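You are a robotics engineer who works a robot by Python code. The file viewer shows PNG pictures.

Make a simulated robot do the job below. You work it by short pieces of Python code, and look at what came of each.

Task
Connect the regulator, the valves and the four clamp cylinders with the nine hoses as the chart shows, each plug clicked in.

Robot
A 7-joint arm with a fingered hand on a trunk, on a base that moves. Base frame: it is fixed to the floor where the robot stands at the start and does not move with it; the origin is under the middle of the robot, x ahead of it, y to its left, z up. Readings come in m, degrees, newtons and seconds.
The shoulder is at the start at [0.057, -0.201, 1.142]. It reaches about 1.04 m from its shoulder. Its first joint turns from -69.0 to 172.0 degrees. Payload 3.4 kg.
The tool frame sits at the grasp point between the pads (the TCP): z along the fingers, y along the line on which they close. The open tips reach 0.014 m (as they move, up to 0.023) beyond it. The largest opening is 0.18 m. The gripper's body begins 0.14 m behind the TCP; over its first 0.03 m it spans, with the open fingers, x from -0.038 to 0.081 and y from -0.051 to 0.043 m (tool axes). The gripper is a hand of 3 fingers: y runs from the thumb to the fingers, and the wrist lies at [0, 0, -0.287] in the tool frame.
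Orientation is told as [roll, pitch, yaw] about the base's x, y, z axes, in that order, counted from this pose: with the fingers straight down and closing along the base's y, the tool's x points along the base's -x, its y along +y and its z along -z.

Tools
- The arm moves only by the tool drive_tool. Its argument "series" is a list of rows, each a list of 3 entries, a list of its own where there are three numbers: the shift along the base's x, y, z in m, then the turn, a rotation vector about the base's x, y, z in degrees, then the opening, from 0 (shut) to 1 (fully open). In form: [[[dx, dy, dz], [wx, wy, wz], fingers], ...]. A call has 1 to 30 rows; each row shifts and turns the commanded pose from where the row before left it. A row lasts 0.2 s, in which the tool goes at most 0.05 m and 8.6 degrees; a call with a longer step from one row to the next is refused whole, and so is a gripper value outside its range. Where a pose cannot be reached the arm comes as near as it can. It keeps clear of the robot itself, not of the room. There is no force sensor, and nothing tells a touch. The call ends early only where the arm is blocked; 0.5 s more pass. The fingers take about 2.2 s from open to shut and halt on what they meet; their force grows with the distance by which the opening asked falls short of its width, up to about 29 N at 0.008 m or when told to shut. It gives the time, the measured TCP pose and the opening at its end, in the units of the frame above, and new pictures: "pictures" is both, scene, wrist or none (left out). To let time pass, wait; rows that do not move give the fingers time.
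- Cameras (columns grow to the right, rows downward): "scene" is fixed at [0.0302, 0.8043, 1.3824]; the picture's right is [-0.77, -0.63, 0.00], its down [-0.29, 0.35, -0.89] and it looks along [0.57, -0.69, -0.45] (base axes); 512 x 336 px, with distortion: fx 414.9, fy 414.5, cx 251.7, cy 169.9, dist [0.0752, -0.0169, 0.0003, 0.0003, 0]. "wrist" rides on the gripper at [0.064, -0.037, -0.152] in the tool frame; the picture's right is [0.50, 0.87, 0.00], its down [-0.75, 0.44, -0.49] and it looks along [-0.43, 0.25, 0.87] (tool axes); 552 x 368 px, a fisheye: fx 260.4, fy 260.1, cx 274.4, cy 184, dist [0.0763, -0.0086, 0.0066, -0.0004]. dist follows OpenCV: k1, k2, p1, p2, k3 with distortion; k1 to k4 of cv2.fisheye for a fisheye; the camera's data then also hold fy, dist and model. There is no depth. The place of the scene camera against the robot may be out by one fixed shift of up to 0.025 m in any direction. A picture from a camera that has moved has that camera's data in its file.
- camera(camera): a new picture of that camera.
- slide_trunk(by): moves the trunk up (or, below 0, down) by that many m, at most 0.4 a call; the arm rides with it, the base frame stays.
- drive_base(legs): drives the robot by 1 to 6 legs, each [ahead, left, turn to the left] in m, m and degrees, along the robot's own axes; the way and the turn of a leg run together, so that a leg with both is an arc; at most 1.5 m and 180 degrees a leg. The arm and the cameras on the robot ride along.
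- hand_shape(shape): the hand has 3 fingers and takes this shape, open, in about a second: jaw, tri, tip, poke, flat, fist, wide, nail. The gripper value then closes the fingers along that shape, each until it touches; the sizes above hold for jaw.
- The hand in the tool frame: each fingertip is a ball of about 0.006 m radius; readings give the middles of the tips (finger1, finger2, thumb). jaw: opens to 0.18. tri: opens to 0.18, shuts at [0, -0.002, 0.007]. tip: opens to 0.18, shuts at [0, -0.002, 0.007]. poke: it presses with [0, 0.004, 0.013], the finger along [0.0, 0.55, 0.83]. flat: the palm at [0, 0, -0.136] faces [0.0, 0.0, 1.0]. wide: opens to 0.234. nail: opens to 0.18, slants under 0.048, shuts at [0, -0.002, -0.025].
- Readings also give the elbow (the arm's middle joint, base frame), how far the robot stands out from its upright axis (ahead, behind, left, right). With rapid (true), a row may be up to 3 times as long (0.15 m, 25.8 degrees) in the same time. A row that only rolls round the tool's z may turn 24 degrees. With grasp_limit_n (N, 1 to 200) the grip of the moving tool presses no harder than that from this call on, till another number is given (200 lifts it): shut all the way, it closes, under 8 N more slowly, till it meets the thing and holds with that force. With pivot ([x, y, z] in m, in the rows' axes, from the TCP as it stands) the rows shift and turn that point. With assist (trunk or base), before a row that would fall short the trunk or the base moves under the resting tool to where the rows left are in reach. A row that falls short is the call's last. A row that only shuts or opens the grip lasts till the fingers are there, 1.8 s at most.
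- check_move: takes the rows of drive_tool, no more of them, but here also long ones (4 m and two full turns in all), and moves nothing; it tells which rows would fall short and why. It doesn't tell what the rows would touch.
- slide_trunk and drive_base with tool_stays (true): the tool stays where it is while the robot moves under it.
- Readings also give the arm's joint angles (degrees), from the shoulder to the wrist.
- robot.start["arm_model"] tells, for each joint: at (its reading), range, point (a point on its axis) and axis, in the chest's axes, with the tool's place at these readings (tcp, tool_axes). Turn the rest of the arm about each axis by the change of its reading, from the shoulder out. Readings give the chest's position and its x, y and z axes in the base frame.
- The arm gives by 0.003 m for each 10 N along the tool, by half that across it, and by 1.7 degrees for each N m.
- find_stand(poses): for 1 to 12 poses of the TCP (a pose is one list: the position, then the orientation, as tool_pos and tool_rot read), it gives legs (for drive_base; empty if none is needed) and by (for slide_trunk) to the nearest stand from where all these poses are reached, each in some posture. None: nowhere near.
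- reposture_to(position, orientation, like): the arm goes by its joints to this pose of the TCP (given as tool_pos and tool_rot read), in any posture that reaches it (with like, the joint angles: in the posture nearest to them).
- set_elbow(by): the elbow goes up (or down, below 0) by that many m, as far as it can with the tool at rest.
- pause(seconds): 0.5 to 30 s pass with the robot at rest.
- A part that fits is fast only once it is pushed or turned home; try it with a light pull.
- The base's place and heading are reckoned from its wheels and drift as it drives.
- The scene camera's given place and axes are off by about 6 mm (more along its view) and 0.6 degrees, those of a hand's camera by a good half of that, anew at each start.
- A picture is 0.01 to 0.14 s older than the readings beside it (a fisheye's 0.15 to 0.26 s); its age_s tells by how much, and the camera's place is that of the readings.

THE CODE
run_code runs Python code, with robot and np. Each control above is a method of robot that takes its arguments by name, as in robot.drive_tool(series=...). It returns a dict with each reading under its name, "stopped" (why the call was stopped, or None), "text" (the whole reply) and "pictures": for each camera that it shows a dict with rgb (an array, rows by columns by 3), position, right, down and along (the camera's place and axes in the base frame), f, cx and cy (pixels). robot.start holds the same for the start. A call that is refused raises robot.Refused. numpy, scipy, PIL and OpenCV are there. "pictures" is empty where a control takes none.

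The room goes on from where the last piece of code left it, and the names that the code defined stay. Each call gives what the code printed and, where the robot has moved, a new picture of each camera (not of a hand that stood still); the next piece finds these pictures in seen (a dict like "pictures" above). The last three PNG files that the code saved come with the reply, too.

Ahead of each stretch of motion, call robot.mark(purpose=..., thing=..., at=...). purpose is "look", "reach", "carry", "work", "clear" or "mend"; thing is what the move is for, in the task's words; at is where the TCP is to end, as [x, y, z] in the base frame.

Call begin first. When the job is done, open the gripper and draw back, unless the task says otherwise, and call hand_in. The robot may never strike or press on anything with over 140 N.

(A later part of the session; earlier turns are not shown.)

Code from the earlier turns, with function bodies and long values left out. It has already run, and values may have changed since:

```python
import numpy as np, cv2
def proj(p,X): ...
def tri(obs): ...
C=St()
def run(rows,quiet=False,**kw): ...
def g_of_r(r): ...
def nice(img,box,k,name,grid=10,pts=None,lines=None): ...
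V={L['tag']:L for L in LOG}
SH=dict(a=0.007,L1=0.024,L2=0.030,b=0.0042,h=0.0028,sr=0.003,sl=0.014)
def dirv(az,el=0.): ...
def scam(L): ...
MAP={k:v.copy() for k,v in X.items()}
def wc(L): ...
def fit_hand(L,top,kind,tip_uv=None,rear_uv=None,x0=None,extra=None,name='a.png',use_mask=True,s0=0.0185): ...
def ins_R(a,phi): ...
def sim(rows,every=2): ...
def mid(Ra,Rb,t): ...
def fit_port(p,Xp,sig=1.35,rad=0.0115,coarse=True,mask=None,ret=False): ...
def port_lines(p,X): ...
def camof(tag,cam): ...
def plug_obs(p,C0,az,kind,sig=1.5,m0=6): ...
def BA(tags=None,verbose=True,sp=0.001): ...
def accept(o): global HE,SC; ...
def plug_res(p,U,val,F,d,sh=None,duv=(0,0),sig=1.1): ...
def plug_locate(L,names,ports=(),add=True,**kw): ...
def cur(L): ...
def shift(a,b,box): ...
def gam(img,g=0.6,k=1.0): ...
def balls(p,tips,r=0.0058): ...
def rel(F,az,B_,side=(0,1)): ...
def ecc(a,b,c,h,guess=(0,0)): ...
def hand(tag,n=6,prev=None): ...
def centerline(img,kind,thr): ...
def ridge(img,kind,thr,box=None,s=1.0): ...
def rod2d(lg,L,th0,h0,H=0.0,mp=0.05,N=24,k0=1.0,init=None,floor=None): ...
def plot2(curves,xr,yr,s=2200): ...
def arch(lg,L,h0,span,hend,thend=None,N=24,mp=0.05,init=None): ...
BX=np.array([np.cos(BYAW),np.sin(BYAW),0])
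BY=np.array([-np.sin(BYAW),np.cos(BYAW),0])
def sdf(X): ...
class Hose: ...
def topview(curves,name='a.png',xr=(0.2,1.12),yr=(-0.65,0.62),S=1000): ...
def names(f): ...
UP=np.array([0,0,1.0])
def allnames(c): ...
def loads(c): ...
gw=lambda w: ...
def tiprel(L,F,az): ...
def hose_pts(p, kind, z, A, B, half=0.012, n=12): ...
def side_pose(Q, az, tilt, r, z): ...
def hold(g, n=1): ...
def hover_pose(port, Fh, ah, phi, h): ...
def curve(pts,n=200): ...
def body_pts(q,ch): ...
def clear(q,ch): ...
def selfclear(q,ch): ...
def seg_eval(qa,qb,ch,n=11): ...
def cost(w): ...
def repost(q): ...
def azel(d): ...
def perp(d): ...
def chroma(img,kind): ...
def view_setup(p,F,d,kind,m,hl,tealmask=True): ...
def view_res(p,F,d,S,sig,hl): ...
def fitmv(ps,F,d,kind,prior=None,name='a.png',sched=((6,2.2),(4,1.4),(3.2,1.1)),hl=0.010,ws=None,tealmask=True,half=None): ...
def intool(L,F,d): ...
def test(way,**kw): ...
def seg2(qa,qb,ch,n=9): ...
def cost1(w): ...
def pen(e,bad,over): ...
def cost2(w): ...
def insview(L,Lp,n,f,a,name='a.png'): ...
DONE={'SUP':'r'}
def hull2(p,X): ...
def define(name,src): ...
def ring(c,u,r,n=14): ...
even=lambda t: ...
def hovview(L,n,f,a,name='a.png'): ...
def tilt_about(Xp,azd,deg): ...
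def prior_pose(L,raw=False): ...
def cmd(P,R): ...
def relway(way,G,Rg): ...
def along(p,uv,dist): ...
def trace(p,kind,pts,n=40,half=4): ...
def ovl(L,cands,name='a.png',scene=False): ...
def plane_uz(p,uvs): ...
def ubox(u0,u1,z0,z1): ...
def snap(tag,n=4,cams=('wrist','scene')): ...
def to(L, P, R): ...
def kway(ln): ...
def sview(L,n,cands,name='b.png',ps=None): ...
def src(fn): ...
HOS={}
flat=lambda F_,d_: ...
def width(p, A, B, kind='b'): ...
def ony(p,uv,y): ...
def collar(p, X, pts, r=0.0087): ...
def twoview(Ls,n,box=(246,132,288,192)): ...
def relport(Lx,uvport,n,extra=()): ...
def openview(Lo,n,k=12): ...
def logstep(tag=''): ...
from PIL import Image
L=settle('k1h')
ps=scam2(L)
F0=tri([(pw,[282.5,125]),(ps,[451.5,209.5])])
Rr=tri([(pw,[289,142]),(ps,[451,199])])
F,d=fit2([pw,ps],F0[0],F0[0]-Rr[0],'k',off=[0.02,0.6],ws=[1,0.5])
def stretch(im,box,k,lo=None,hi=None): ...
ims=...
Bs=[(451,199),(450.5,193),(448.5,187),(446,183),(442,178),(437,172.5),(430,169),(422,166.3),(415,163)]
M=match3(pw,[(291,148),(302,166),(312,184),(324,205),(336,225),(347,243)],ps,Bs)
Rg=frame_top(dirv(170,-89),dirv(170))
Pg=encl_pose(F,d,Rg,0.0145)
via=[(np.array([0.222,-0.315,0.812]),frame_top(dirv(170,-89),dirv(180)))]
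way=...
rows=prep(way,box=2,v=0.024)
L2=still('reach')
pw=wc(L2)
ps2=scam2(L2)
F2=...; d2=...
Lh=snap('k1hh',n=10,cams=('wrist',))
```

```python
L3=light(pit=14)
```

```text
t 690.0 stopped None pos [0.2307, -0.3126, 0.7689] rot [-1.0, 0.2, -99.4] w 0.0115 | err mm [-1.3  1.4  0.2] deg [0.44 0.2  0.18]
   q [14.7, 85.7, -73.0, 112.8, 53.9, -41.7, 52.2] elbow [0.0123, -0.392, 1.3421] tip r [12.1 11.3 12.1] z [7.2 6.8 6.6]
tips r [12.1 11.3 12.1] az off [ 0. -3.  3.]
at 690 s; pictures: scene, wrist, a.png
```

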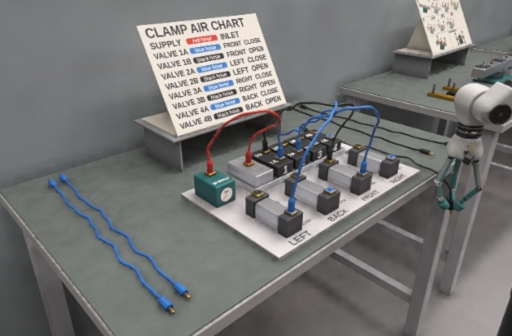

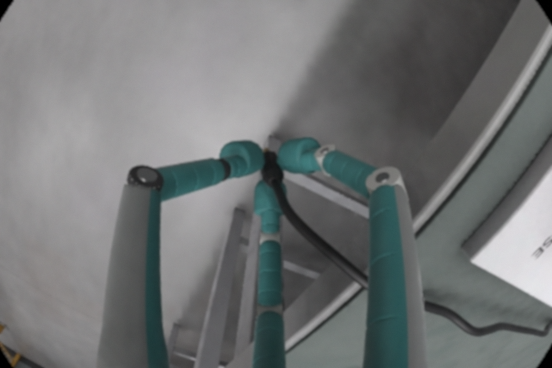

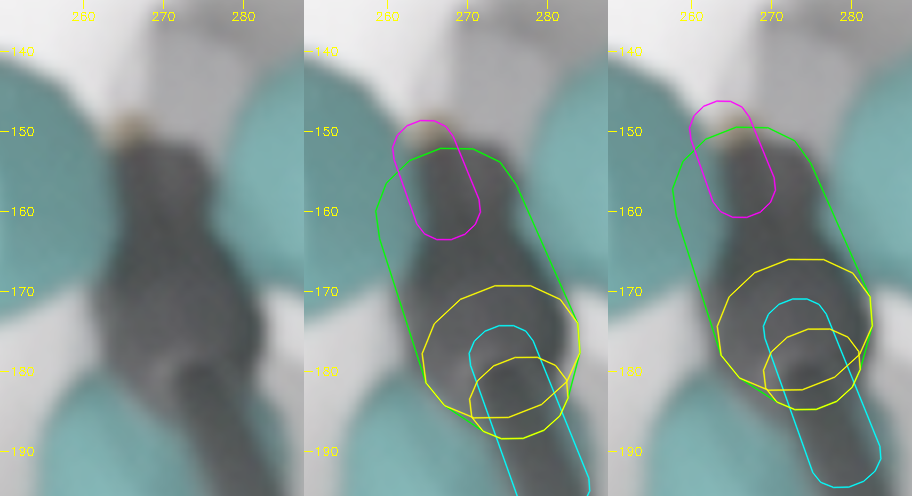

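```python
HOS.pop('B',None)
f,a=fa2(L3,13,13,0)
th=55; Ph,Rh=hov('2B',f,a,th)
W=[((0.225,-0.305,0.89),thR(165)),((0.30,-0.27,1.02),thR(135)),((0.44,-0.195,1.06),thR(95)),((0.575,-0.135,1.04),insR(a,66)),(Ph+[-0.005,-0.012,0.02],Rh),(Ph,Rh)]
wy=[cmd(np.array(P),R)+(0,) for P,R in W]
rows=prep(wy,box=3,v=0.04)
print(robot.check_move(series=longrows(wy+[cmd(*hov('2B',f,a,th,-0.025))+(0,)]))['text'][:200])
for h in (0.028,-0.014):
    P,R=hov('2B',f,a,th,h); A=fing_pts(P,R,0.012); A[:,3]+=np.tile([0.001,0.003,0.004,0.003]+[0]*14,3); B_=P+BODY[:,:3]@R.T
    print('   ',h,{k:[round(1e3*((np.linalg.norm(A[i*18:i*18+18,None,:3]-polypts(v,8)[None],axis=2).min(1)-A[i*18:i*18+18,3]).min()-0.003)) for i in range(3)] for k,v in HOS.items() if k in('H1','K1','H2')},'wrist dist %.3f'%np.linalg.norm(P-R[:,2]*0.287-[-0.025,-0.015,1.394]))
```

```text
22 every row is in reach
fingertips at the last pose, as now bent (base frame): [[0.648, -0.094, 0.965], [0.632, -0.083, 0.965], [0.65, -0.074, 0.961]]
hose  [240 239 234 230 227 221 214 209 207 198 175 153 139 128 111  89  66  51  47  40  31  29  28]
solid [  8   9  14  23  41  58  81 110 118 120 121 124 131 138 139 137 128 119 106  89  70  58  52]
body  [223 222 220 220 217 211 200 189 184 182 181 176 169 162 157 137 121 114 112 111  99  89  84]
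every row is in reach
fingertips at the last pose, as now bent (base frame): [[0.648, -0.094, 0.912], [0.632, -0.083, 0.912], [0.65, -0.074, 0.908]]
    0.028 {'H1': [93, 64, 71], 'K1': [70, 59, 29], 'H2': [56, 23, 54]} wrist dist 0.723
    -0.014 {'H1': [93, 53, 71], 'K1': [70, 58, 20], 'H2': [56, 9, 55]} wrist dist 0.732
at 690 s; pictures: scene, wrist
```

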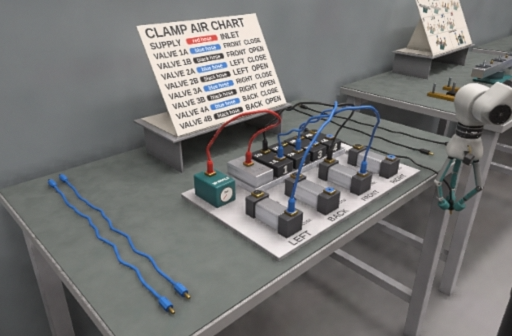

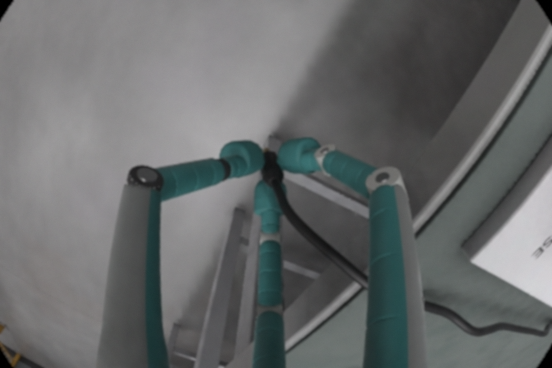

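```python
th=58; Ph,Rh=hov('2B',f,a,th)
W=[((0.225,-0.305,0.89),thR(165)),((0.30,-0.27,1.015),thR(135)),((0.44,-0.195,1.05),thR(97)),((0.575,-0.135,1.035),insR(a,68)),(Ph+[-0.005,-0.012,0.02],Rh),(Ph,Rh)]
robot.mark(purpose='reach',thing='black hose plug for VALVE 2B',at=C.cp.round(3).tolist())
run(hold(0,3),grasp_limit_n=13); print(spiral()); L4=snap('firm',n=2,cams=('wrist',))
az=np.abs((np.degrees(np.arctan2(C.tips[:,1],C.tips[:,0]))-[30,150,-90]+180)%360-180).max()
if az<10:
    print(carry([W],'black hose to VALVE 2B',box=3,v=0.04,w=8.4))
L5=snap('hov2B',n=3)
Image.fromarray(np.hstack([nice(gam(wc(x)['rgb'],0.55,1.25),(246,124,292,200),9,None,10) for x in (L3,L4,L5)])).save('a.png')
Image.fromarray(nice(gam(scam(L5)['rgb'],0.8,1.1),(230,40,462,200),6,None,20)).save('s.png')
```

```text
t 691.0 stopped None pos [0.2307, -0.3125, 0.7689] rot [-1.0, 0.2, -99.4] w 0.0118 | err mm [-1.3  1.5  0.1] deg [0.44 0.2  0.18]
   q [14.7, 85.7, -73.0, 112.8, 53.9, -41.6, 52.2] elbow [0.0123, -0.392, 1.3421] tip r [12.1 10.2  9.6] z [7.2 7.  5.9]
tips r [12.1 10.2  9.6] az off [0. 1. 4.]
t 695.8 stopped None pos [0.6456, -0.0813, 0.9704] rot [12.8, 0.1, 148.0] w 0.0115 | err mm [-0.1  0.5 -1.9] deg [ 0.12 -0.19 -0.09]
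   q [65.7, 24.4, -67.2, 63.2, 59.4, -101.9, 155.5] elbow [0.3253, -0.1424, 1.2571] tip r [12.1 10.7  8.3] z [7.2 7.2 5.4]
21 tips r [12.1 10.7  8.3] az off [ 0. -0.  3.]
True
at 696 s; pictures: scene, wrist, a.png, s.png
```

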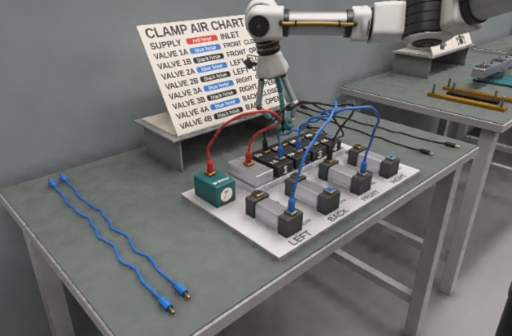

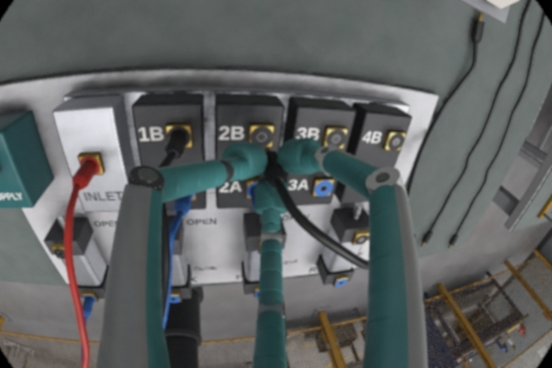

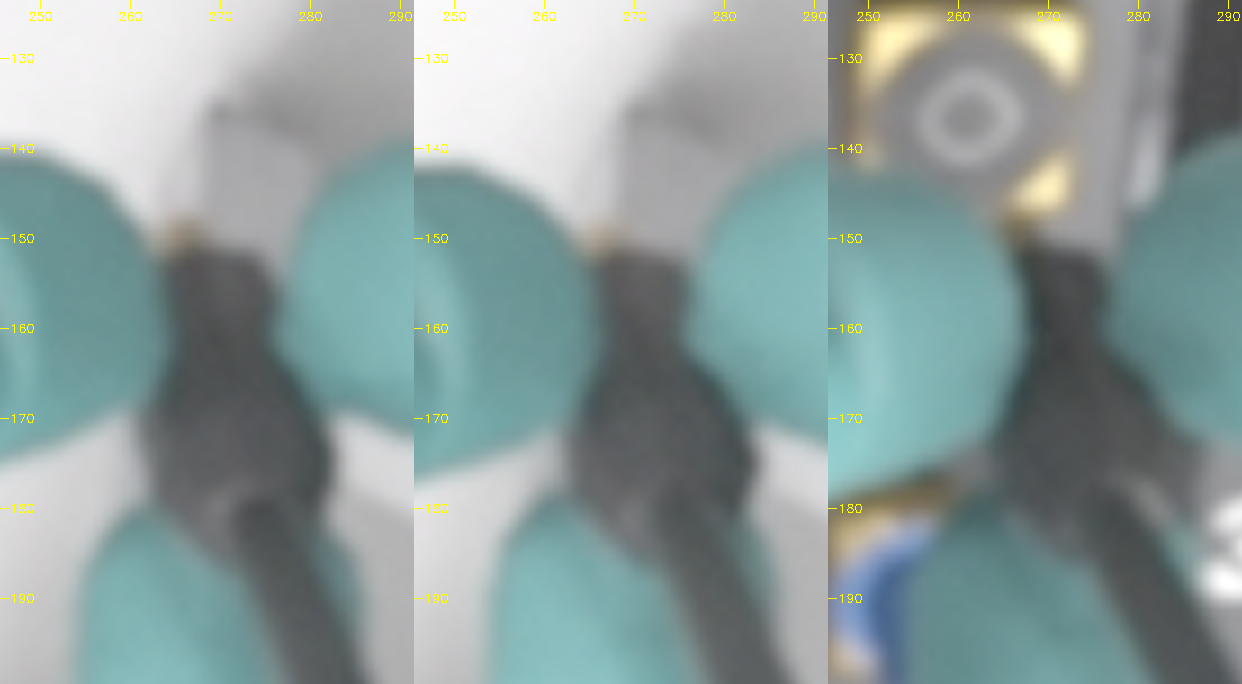

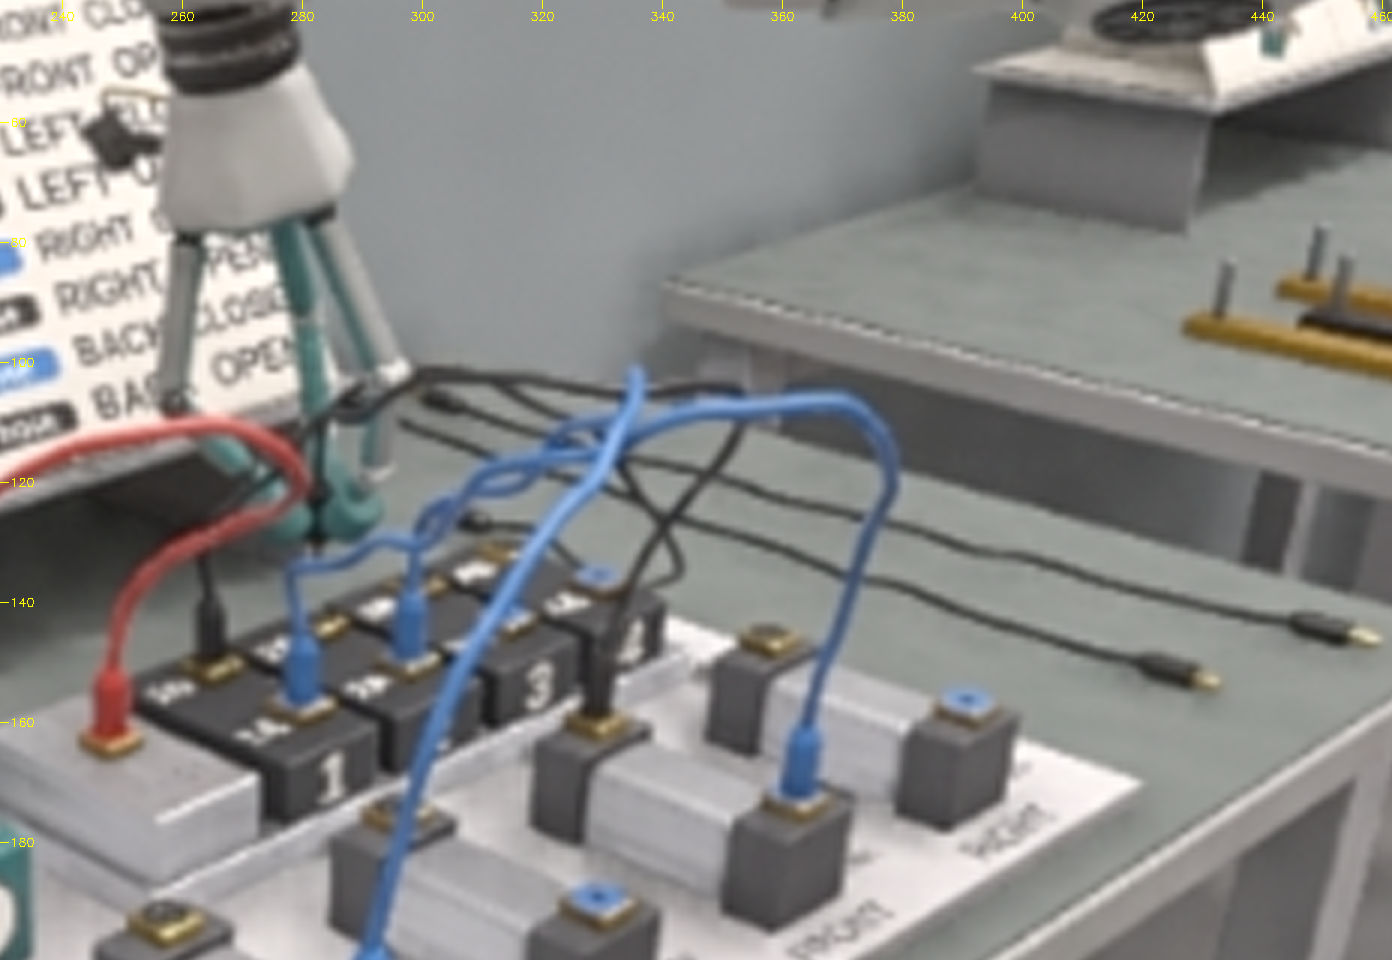

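```python
L=still('hov2B',n=6); aloc(L,skip=()); X=port_seen(L,'2B'); print(X,((X-MAP['2B'])*1e3).round(1))
ovl2(L,[fa2(L,12,13,0),fa2(L,14,13,0)],k=12,g=0.5,gain=1.3,box=(250,126,290,196))
sview(L,'2B',[fa2(L,12,13,0),fa2(L,14,13,0)])
```

```text
located [ 0.6471 -0.0749  0.9711] vs prior [1.  0.6 0.5] {'BC': 0.8, 'RO': 1.0, '2B': 0.5, '3A': 1.1, '3B': 0.6, '4B': 0.4}
[ 0.64584746 -0.07807971  0.91177327] [-0.4  0.1  0. ]
at 696 s; pictures: a.png, b.png
```

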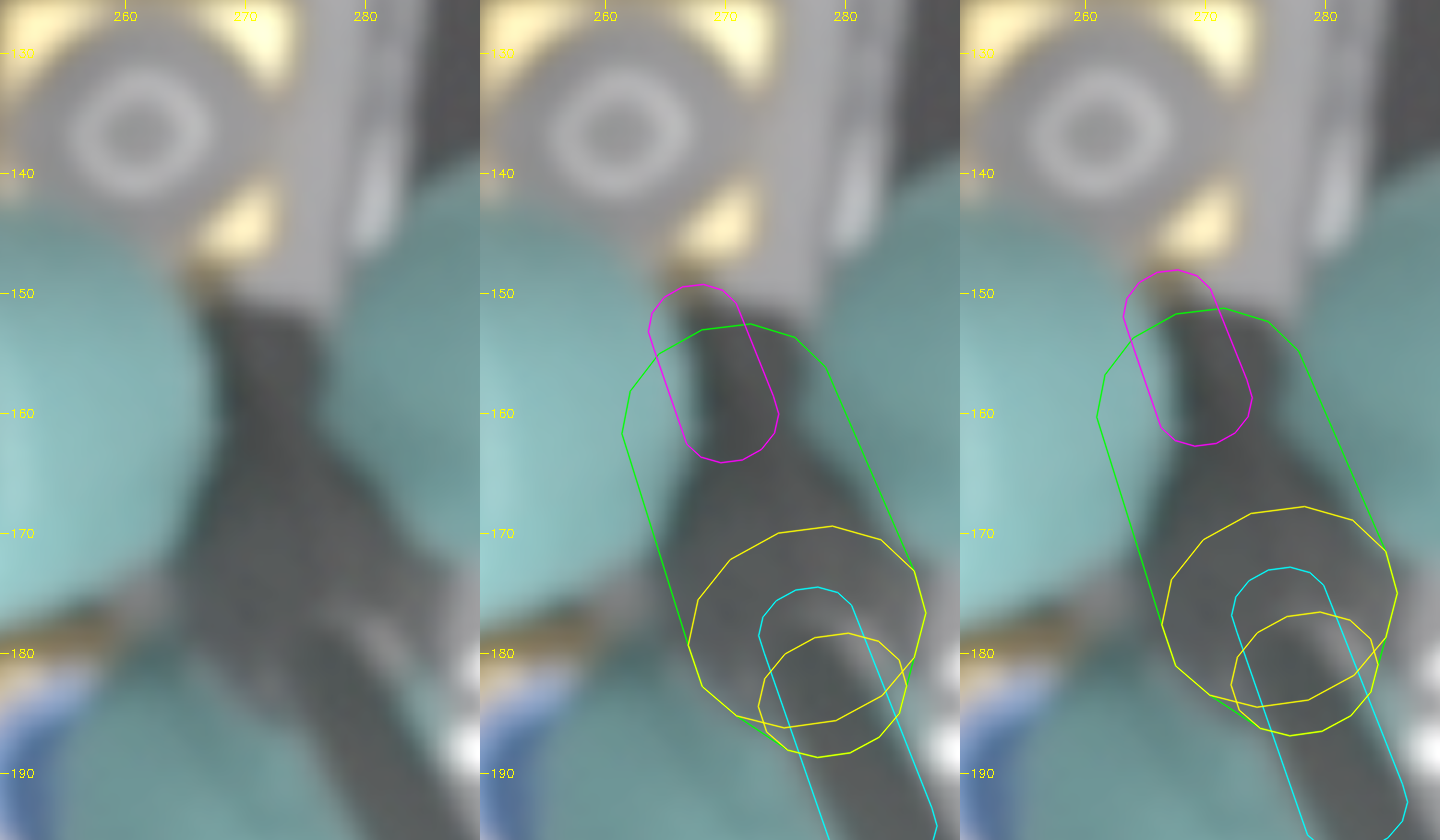

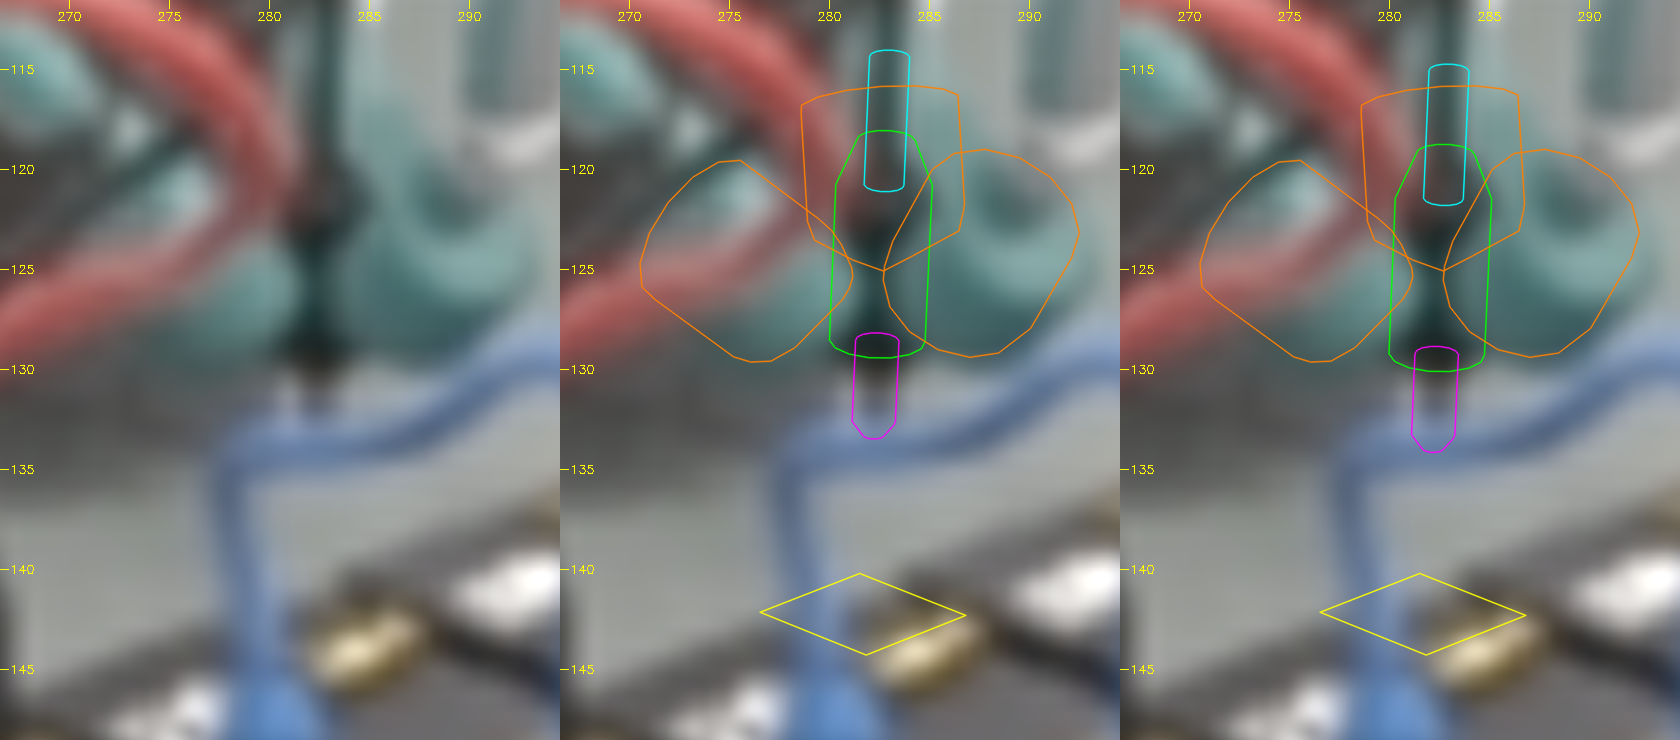

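```python
f,a=edgefit(L,edges=[(263.9,173.5),(264.8,179.5),(269,184.2),(273,186),(271,151.3),(274.5,151.8),(285,175)],end=(277.3,182),tip=(266.2,147.8),x0=(14,13,0))
ovl2(L,[(f,a)],k=12,g=0.5,gain=1.3,box=(250,126,290,196))
ps=scam(L); im=gam(ps['rgb'],0.7,1.2); ims=[]
for n in ('2B','3B','4B','4A','3A','RO'):
    c=proj(ps,MAP[n])[0].astype(int); sq=np.array([MAP[n]-UP*SH['h']+0.0102*(BX*i+BY*j) for i,j in ((1,1),(1,-1),(-1,-1),(-1,1),(1,1))])
    ims.append(nice(im,(c[0]-9,c[1]-7,c[0]+10,c[1]+8),16,None,5,lines=[(proj(ps,sq),(255,255,0))]))
Image.fromarray(np.hstack(ims)).save('b.png')
Pt,Rt=cur(L); print('tip rel port',((Pt+Rt@(f+a*SH['sl'])-X)*1e3).round(1),azel(Rt@a)); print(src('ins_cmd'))
```

```text
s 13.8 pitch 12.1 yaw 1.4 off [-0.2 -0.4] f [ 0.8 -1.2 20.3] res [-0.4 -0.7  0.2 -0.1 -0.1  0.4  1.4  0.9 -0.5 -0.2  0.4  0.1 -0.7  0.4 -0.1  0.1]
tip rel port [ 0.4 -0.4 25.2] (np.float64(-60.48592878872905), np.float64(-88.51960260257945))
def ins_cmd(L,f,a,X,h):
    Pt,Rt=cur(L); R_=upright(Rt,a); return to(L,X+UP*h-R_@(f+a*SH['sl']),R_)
at 696 s; pictures: a.png, b.png
```

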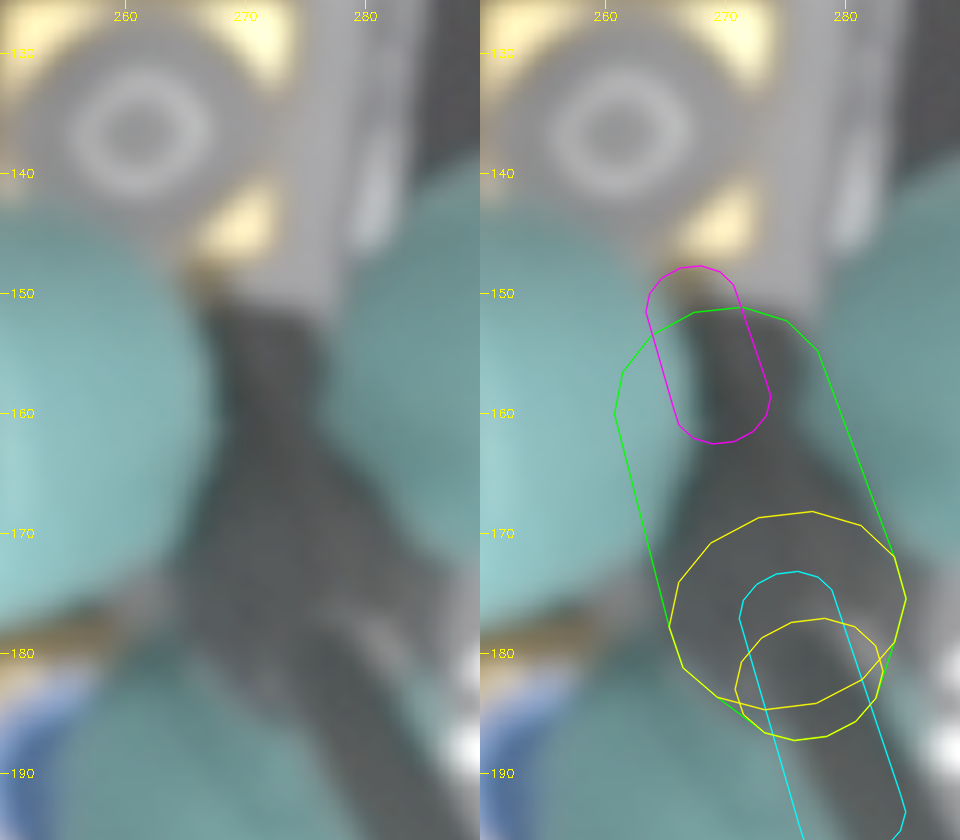

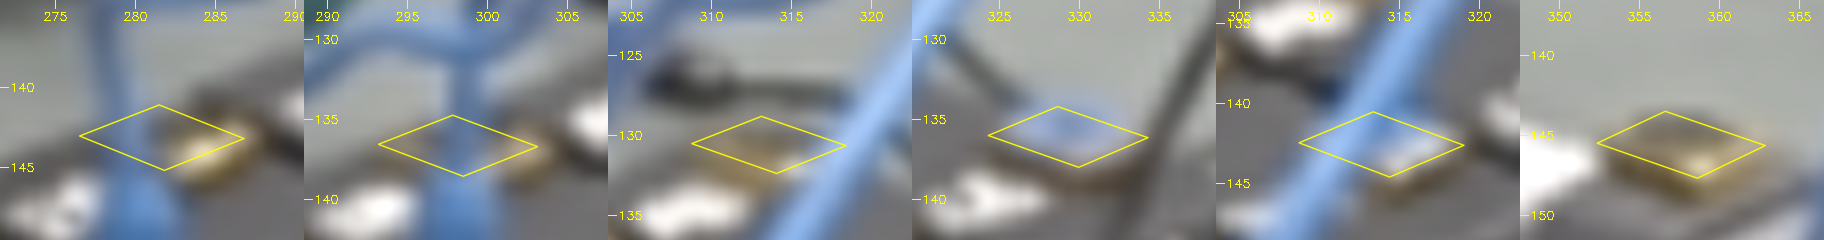

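```python
enter(L,'2B',f,a,X,'black hose plug into VALVE 2B')
```

```text
t 697.2 stopped None pos [0.6435, -0.0825, 0.9489] rot [11.9, -0.9, 148.1] w 0.0113 | err mm [-2.3 -0.3 -3.2] deg [ 0.12 -0.55 -0.  ]
   q [64.5, 24.1, -67.0, 61.0, 59.4, -99.6, 153.9] elbow [0.3256, -0.1408, 1.2533] tip r [12.1 10.7  8.3] z [7.2 7.2 5.4]
located [ 0.6458 -0.077   0.9511] vs prior [0.4 0.7 1.3] {'LO': 0.3, '3A': 0.4, '4B': 0.8}
above: tip rel port [-1.1 -1.6  5.1] lean 0.5
t 698.5 stopped None pos [0.6458, -0.0814, 0.9396] rot [11.9, -0.9, 148.1] w 0.0112 | err mm [-1.1 -0.9  0.6] deg [ 0.12 -0.55 -0.  ]
   q [64.1, 23.1, -67.2, 59.1, 58.9, -98.4, 153.3] elbow [0.3237, -0.1344, 1.2481] tip r [12.5 10.5  8.3] z [7.4 5.6 5.4]
tips r [12.5 10.5  8.3] az off [ 4. -8.  3.] | err change [ 1.2 -0.5  3.8]
located [ 0.647  -0.0747  0.9402] vs prior [0.4 1.  1.3] {'3A': 0.9, '4B': 0.7}
tip rel port [ 0.1  0.5 -5.8]
at 699 s; pictures: scene, wrist, a.png, b.png
```

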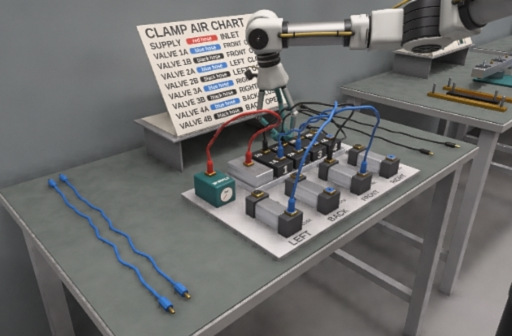

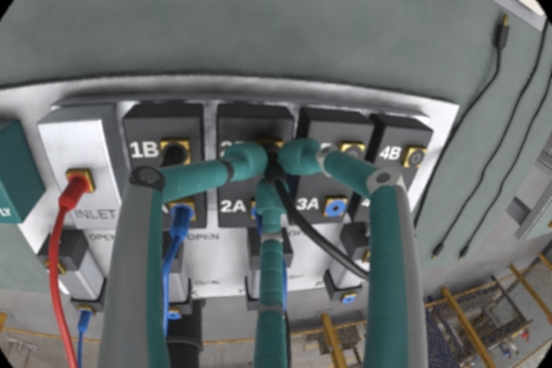

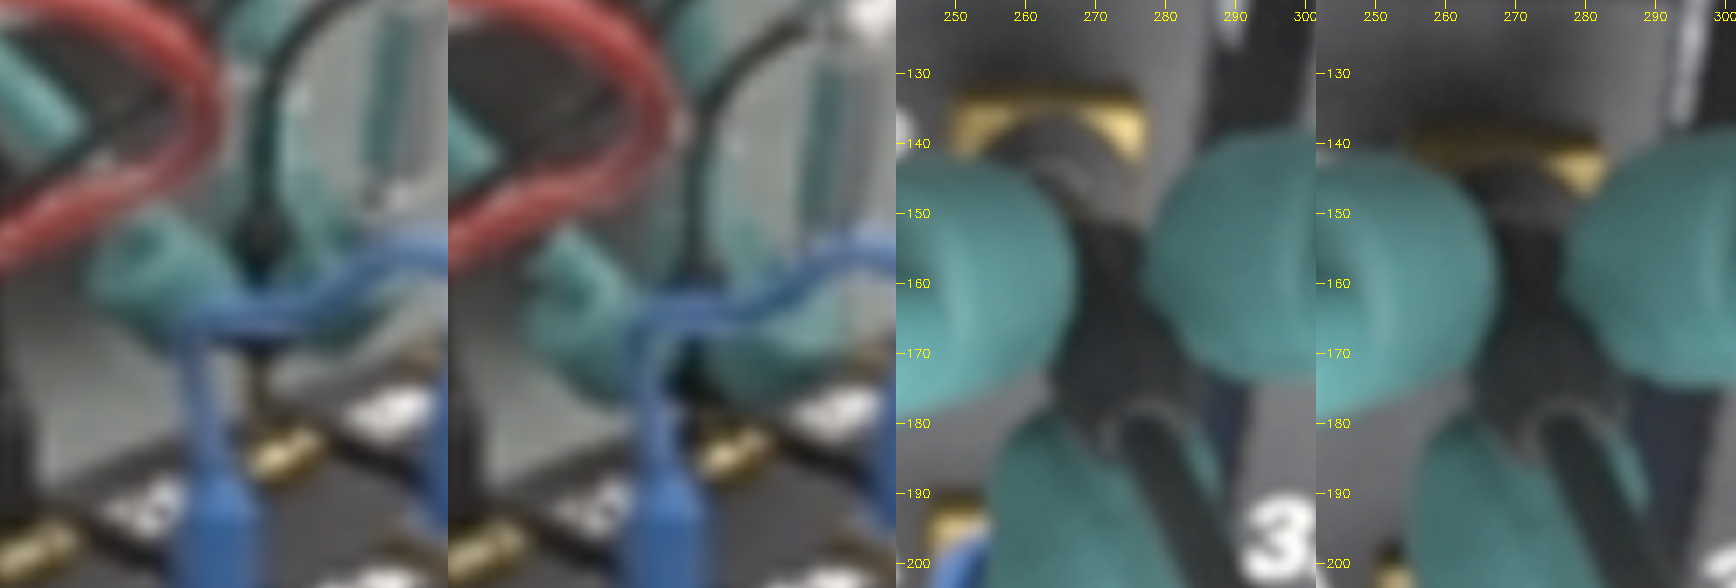

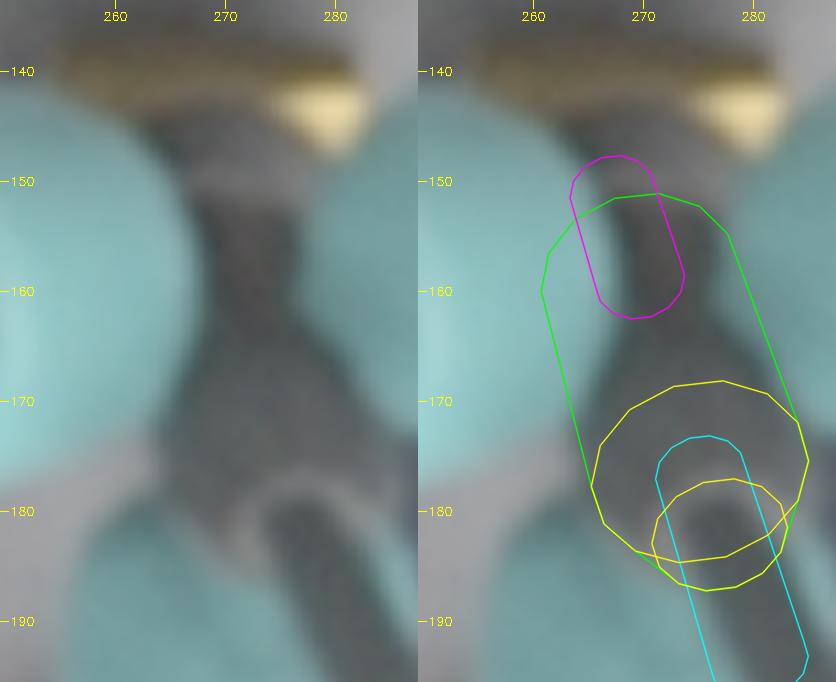

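```python
press2(extra=0.0095,pull=0.001,lim=15,wig=0)
```

```text
t 700.3 stopped None pos [0.6456, -0.0805, 0.9292] rot [11.9, -0.8, 148.1] w 0.0109 | err mm [-1.3  0.   5.7] deg [ 0.07 -0.63 -0.  ]
   q [63.7, 22.0, -67.6, 56.6, 58.3, -97.0, 152.3] elbow [0.3263, -0.1277, 1.2446] tip r [12.2 10.8  7.2] z [7.  5.3 6.7]
pressed by [1.  0.4 8.9] z 0.9306
tips r [12.2 10.8  7.2] az off [12. -8. -4.] | pressed by [1.  0.4 8.9] z 0.9306
t 701.5 stopped None pos [0.6451, -0.0805, 0.9312] rot [11.8, -1.0, 148.0] w 0.0108 | err mm [-1.8  0.  -3.2] deg [ 0.26 -0.51 -0.1 ]
   q [63.4, 22.8, -67.0, 58.7, 58.3, -97.9, 153.1] elbow [0.3246, -0.1324, 1.244] tip r [11.8 10.5  9.1] z [7.  7.8 5.6]
tips r [11.8 10.5  9.1] az off [ 6. -7.  1.] | pulled by [ 0.5  0.4 -0. ] hand rose 2.0 of 10.9 z 0.9325 tip rel port [  0.5   1.1 -13.4]
at 701 s; pictures: scene, wrist, a.png, b.png
```

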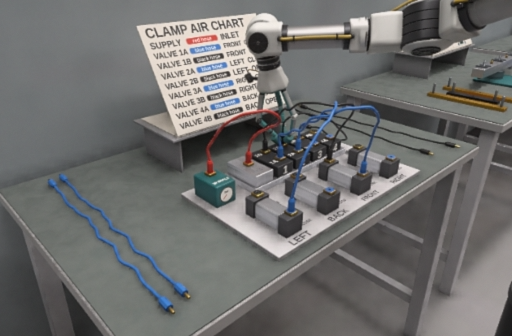

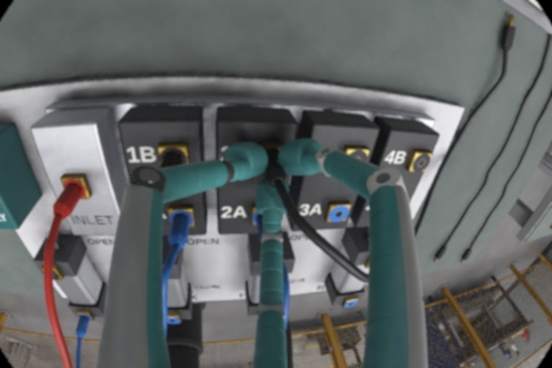

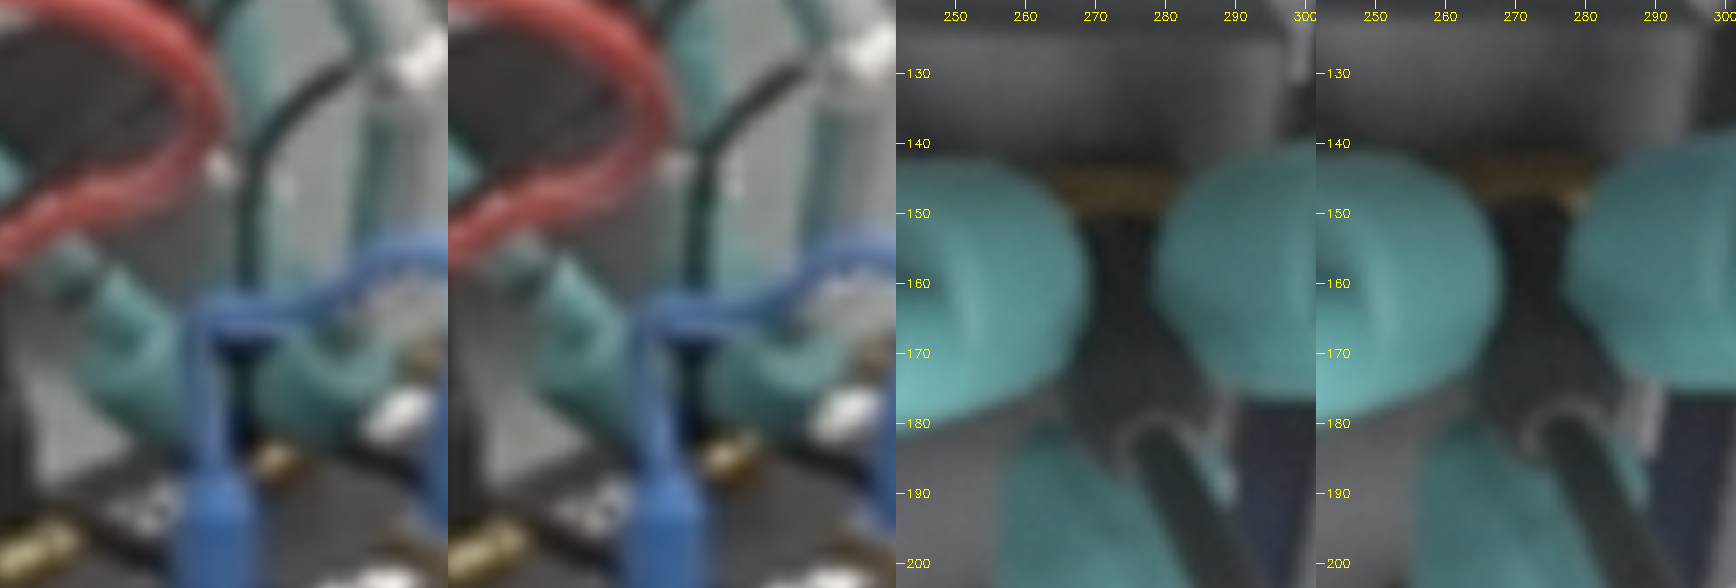

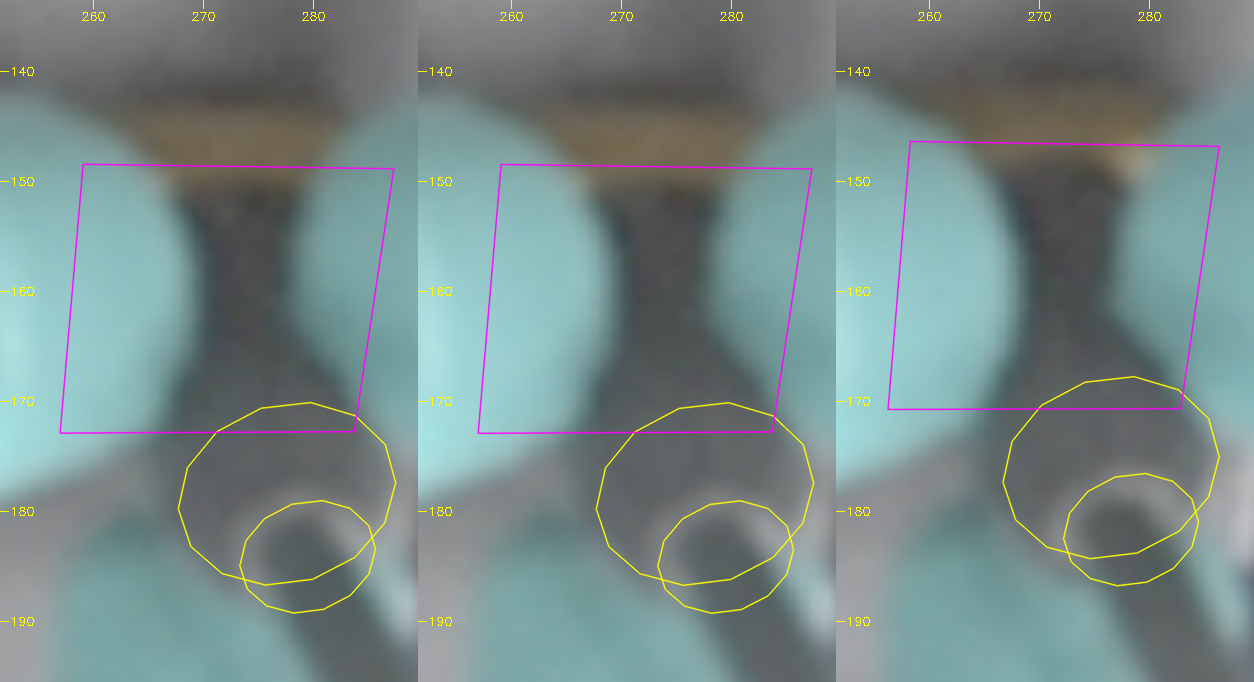

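```python
pullmore(2.2)
Lx=INS['LL']; aloc(Lx,skip=('2B',)); seatview([INS['LP'],Lx],'2B',X,name='b.png')
```

```text
t 702.5 stopped None pos [0.6453, -0.0801, 0.9317] rot [11.9, -1.3, 147.9] w 0.0107 | err mm [-1.6  0.4 -5. ] deg [ 0.33 -0.21 -0.2 ]
   q [63.5, 22.8, -66.8, 58.7, 58.5, -98.2, 153.0] elbow [0.3263, -0.134, 1.2442] tip r [11.3 10.5  9.1] z [6.6 7.8 5.6]
tips r [11.3 10.5  9.1] az off [ 4. -7.  1.] | pulled by [ 0.7  0.8 -1.7] hand rose 0.5 of 2.2
located [ 0.6478 -0.0743  0.9336] vs prior [0.7 0.  0.7] {'3A': 0.7, '4B': 0.7}
at 702 s; pictures: scene, wrist, a.png, b.png
```

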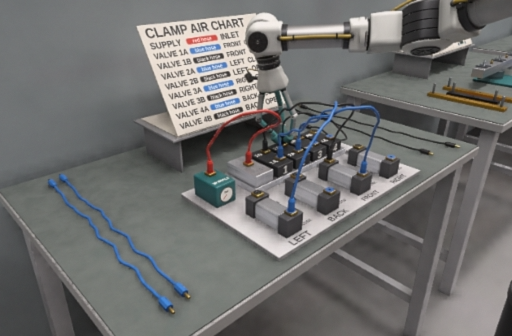

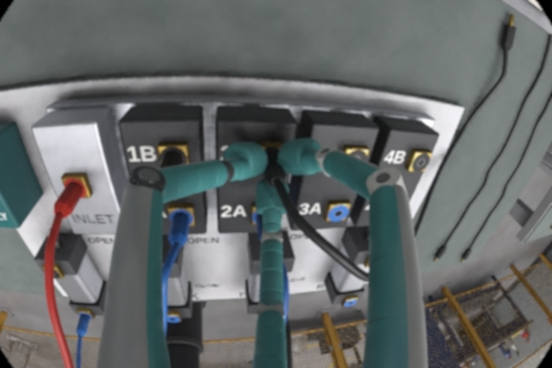

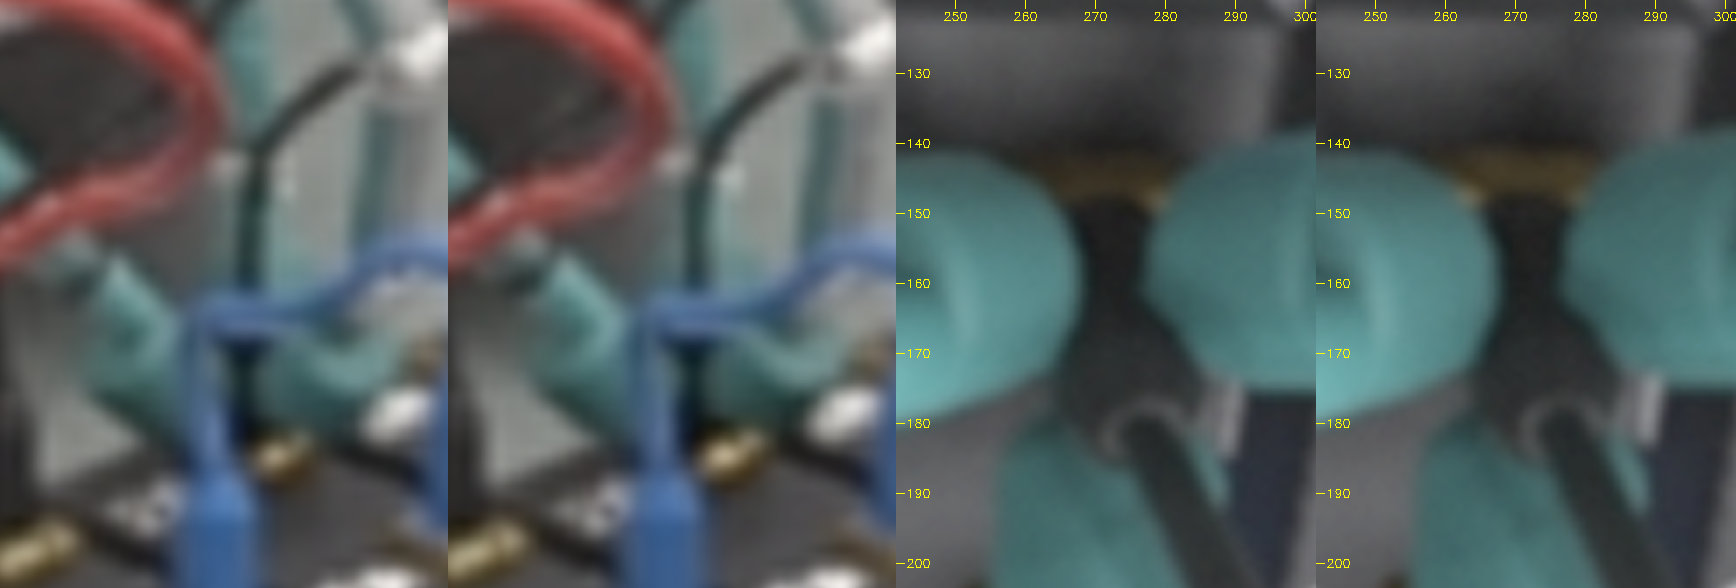

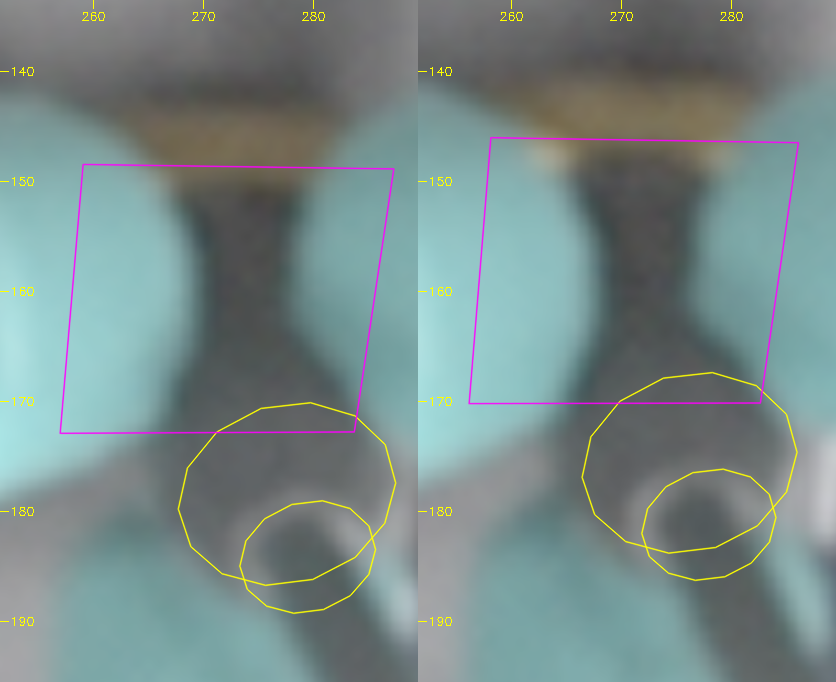

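```python
letgo('k')
L=still('o2B',n=4); aloc(L); pw=wc(L); ps=scam(L); print(C.g,DONE.keys())
Image.fromarray(nice(gam(pw['rgb'],0.7,1.2),(380,0,552,330),4,None,20)).save('w.png')
Image.fromarray(nice(gam(ps['rgb'],0.7,1.1),(260,85,380,175),12,None,10)).save('s.png')
```

```text
t 704.0 stopped None pos [0.6457, -0.0808, 0.9337] rot [11.9, -1.2, 148.0] w 0.0334 | err mm [-1.2 -0.3 -1.2] deg [ 0.28 -0.29 -0.1 ]
   q [63.7, 22.6, -66.9, 58.3, 58.5, -98.1, 152.8] elbow [0.3266, -0.1328, 1.2451] tip r [23.  23.6 22.4] z [6.8 6.4 7.9]
located [ 0.6484 -0.0739  0.9356] vs prior [0.9 1.5 0.9] {'3A': 0.8, '4B': 0.8}
0.17777777777777778 dict_keys(['SUP', 'INL', '1A', 'FC', '1B', 'FO', '2A', 'LC', '2B'])
at 704 s; pictures: scene, wrist, w.png, s.png
```

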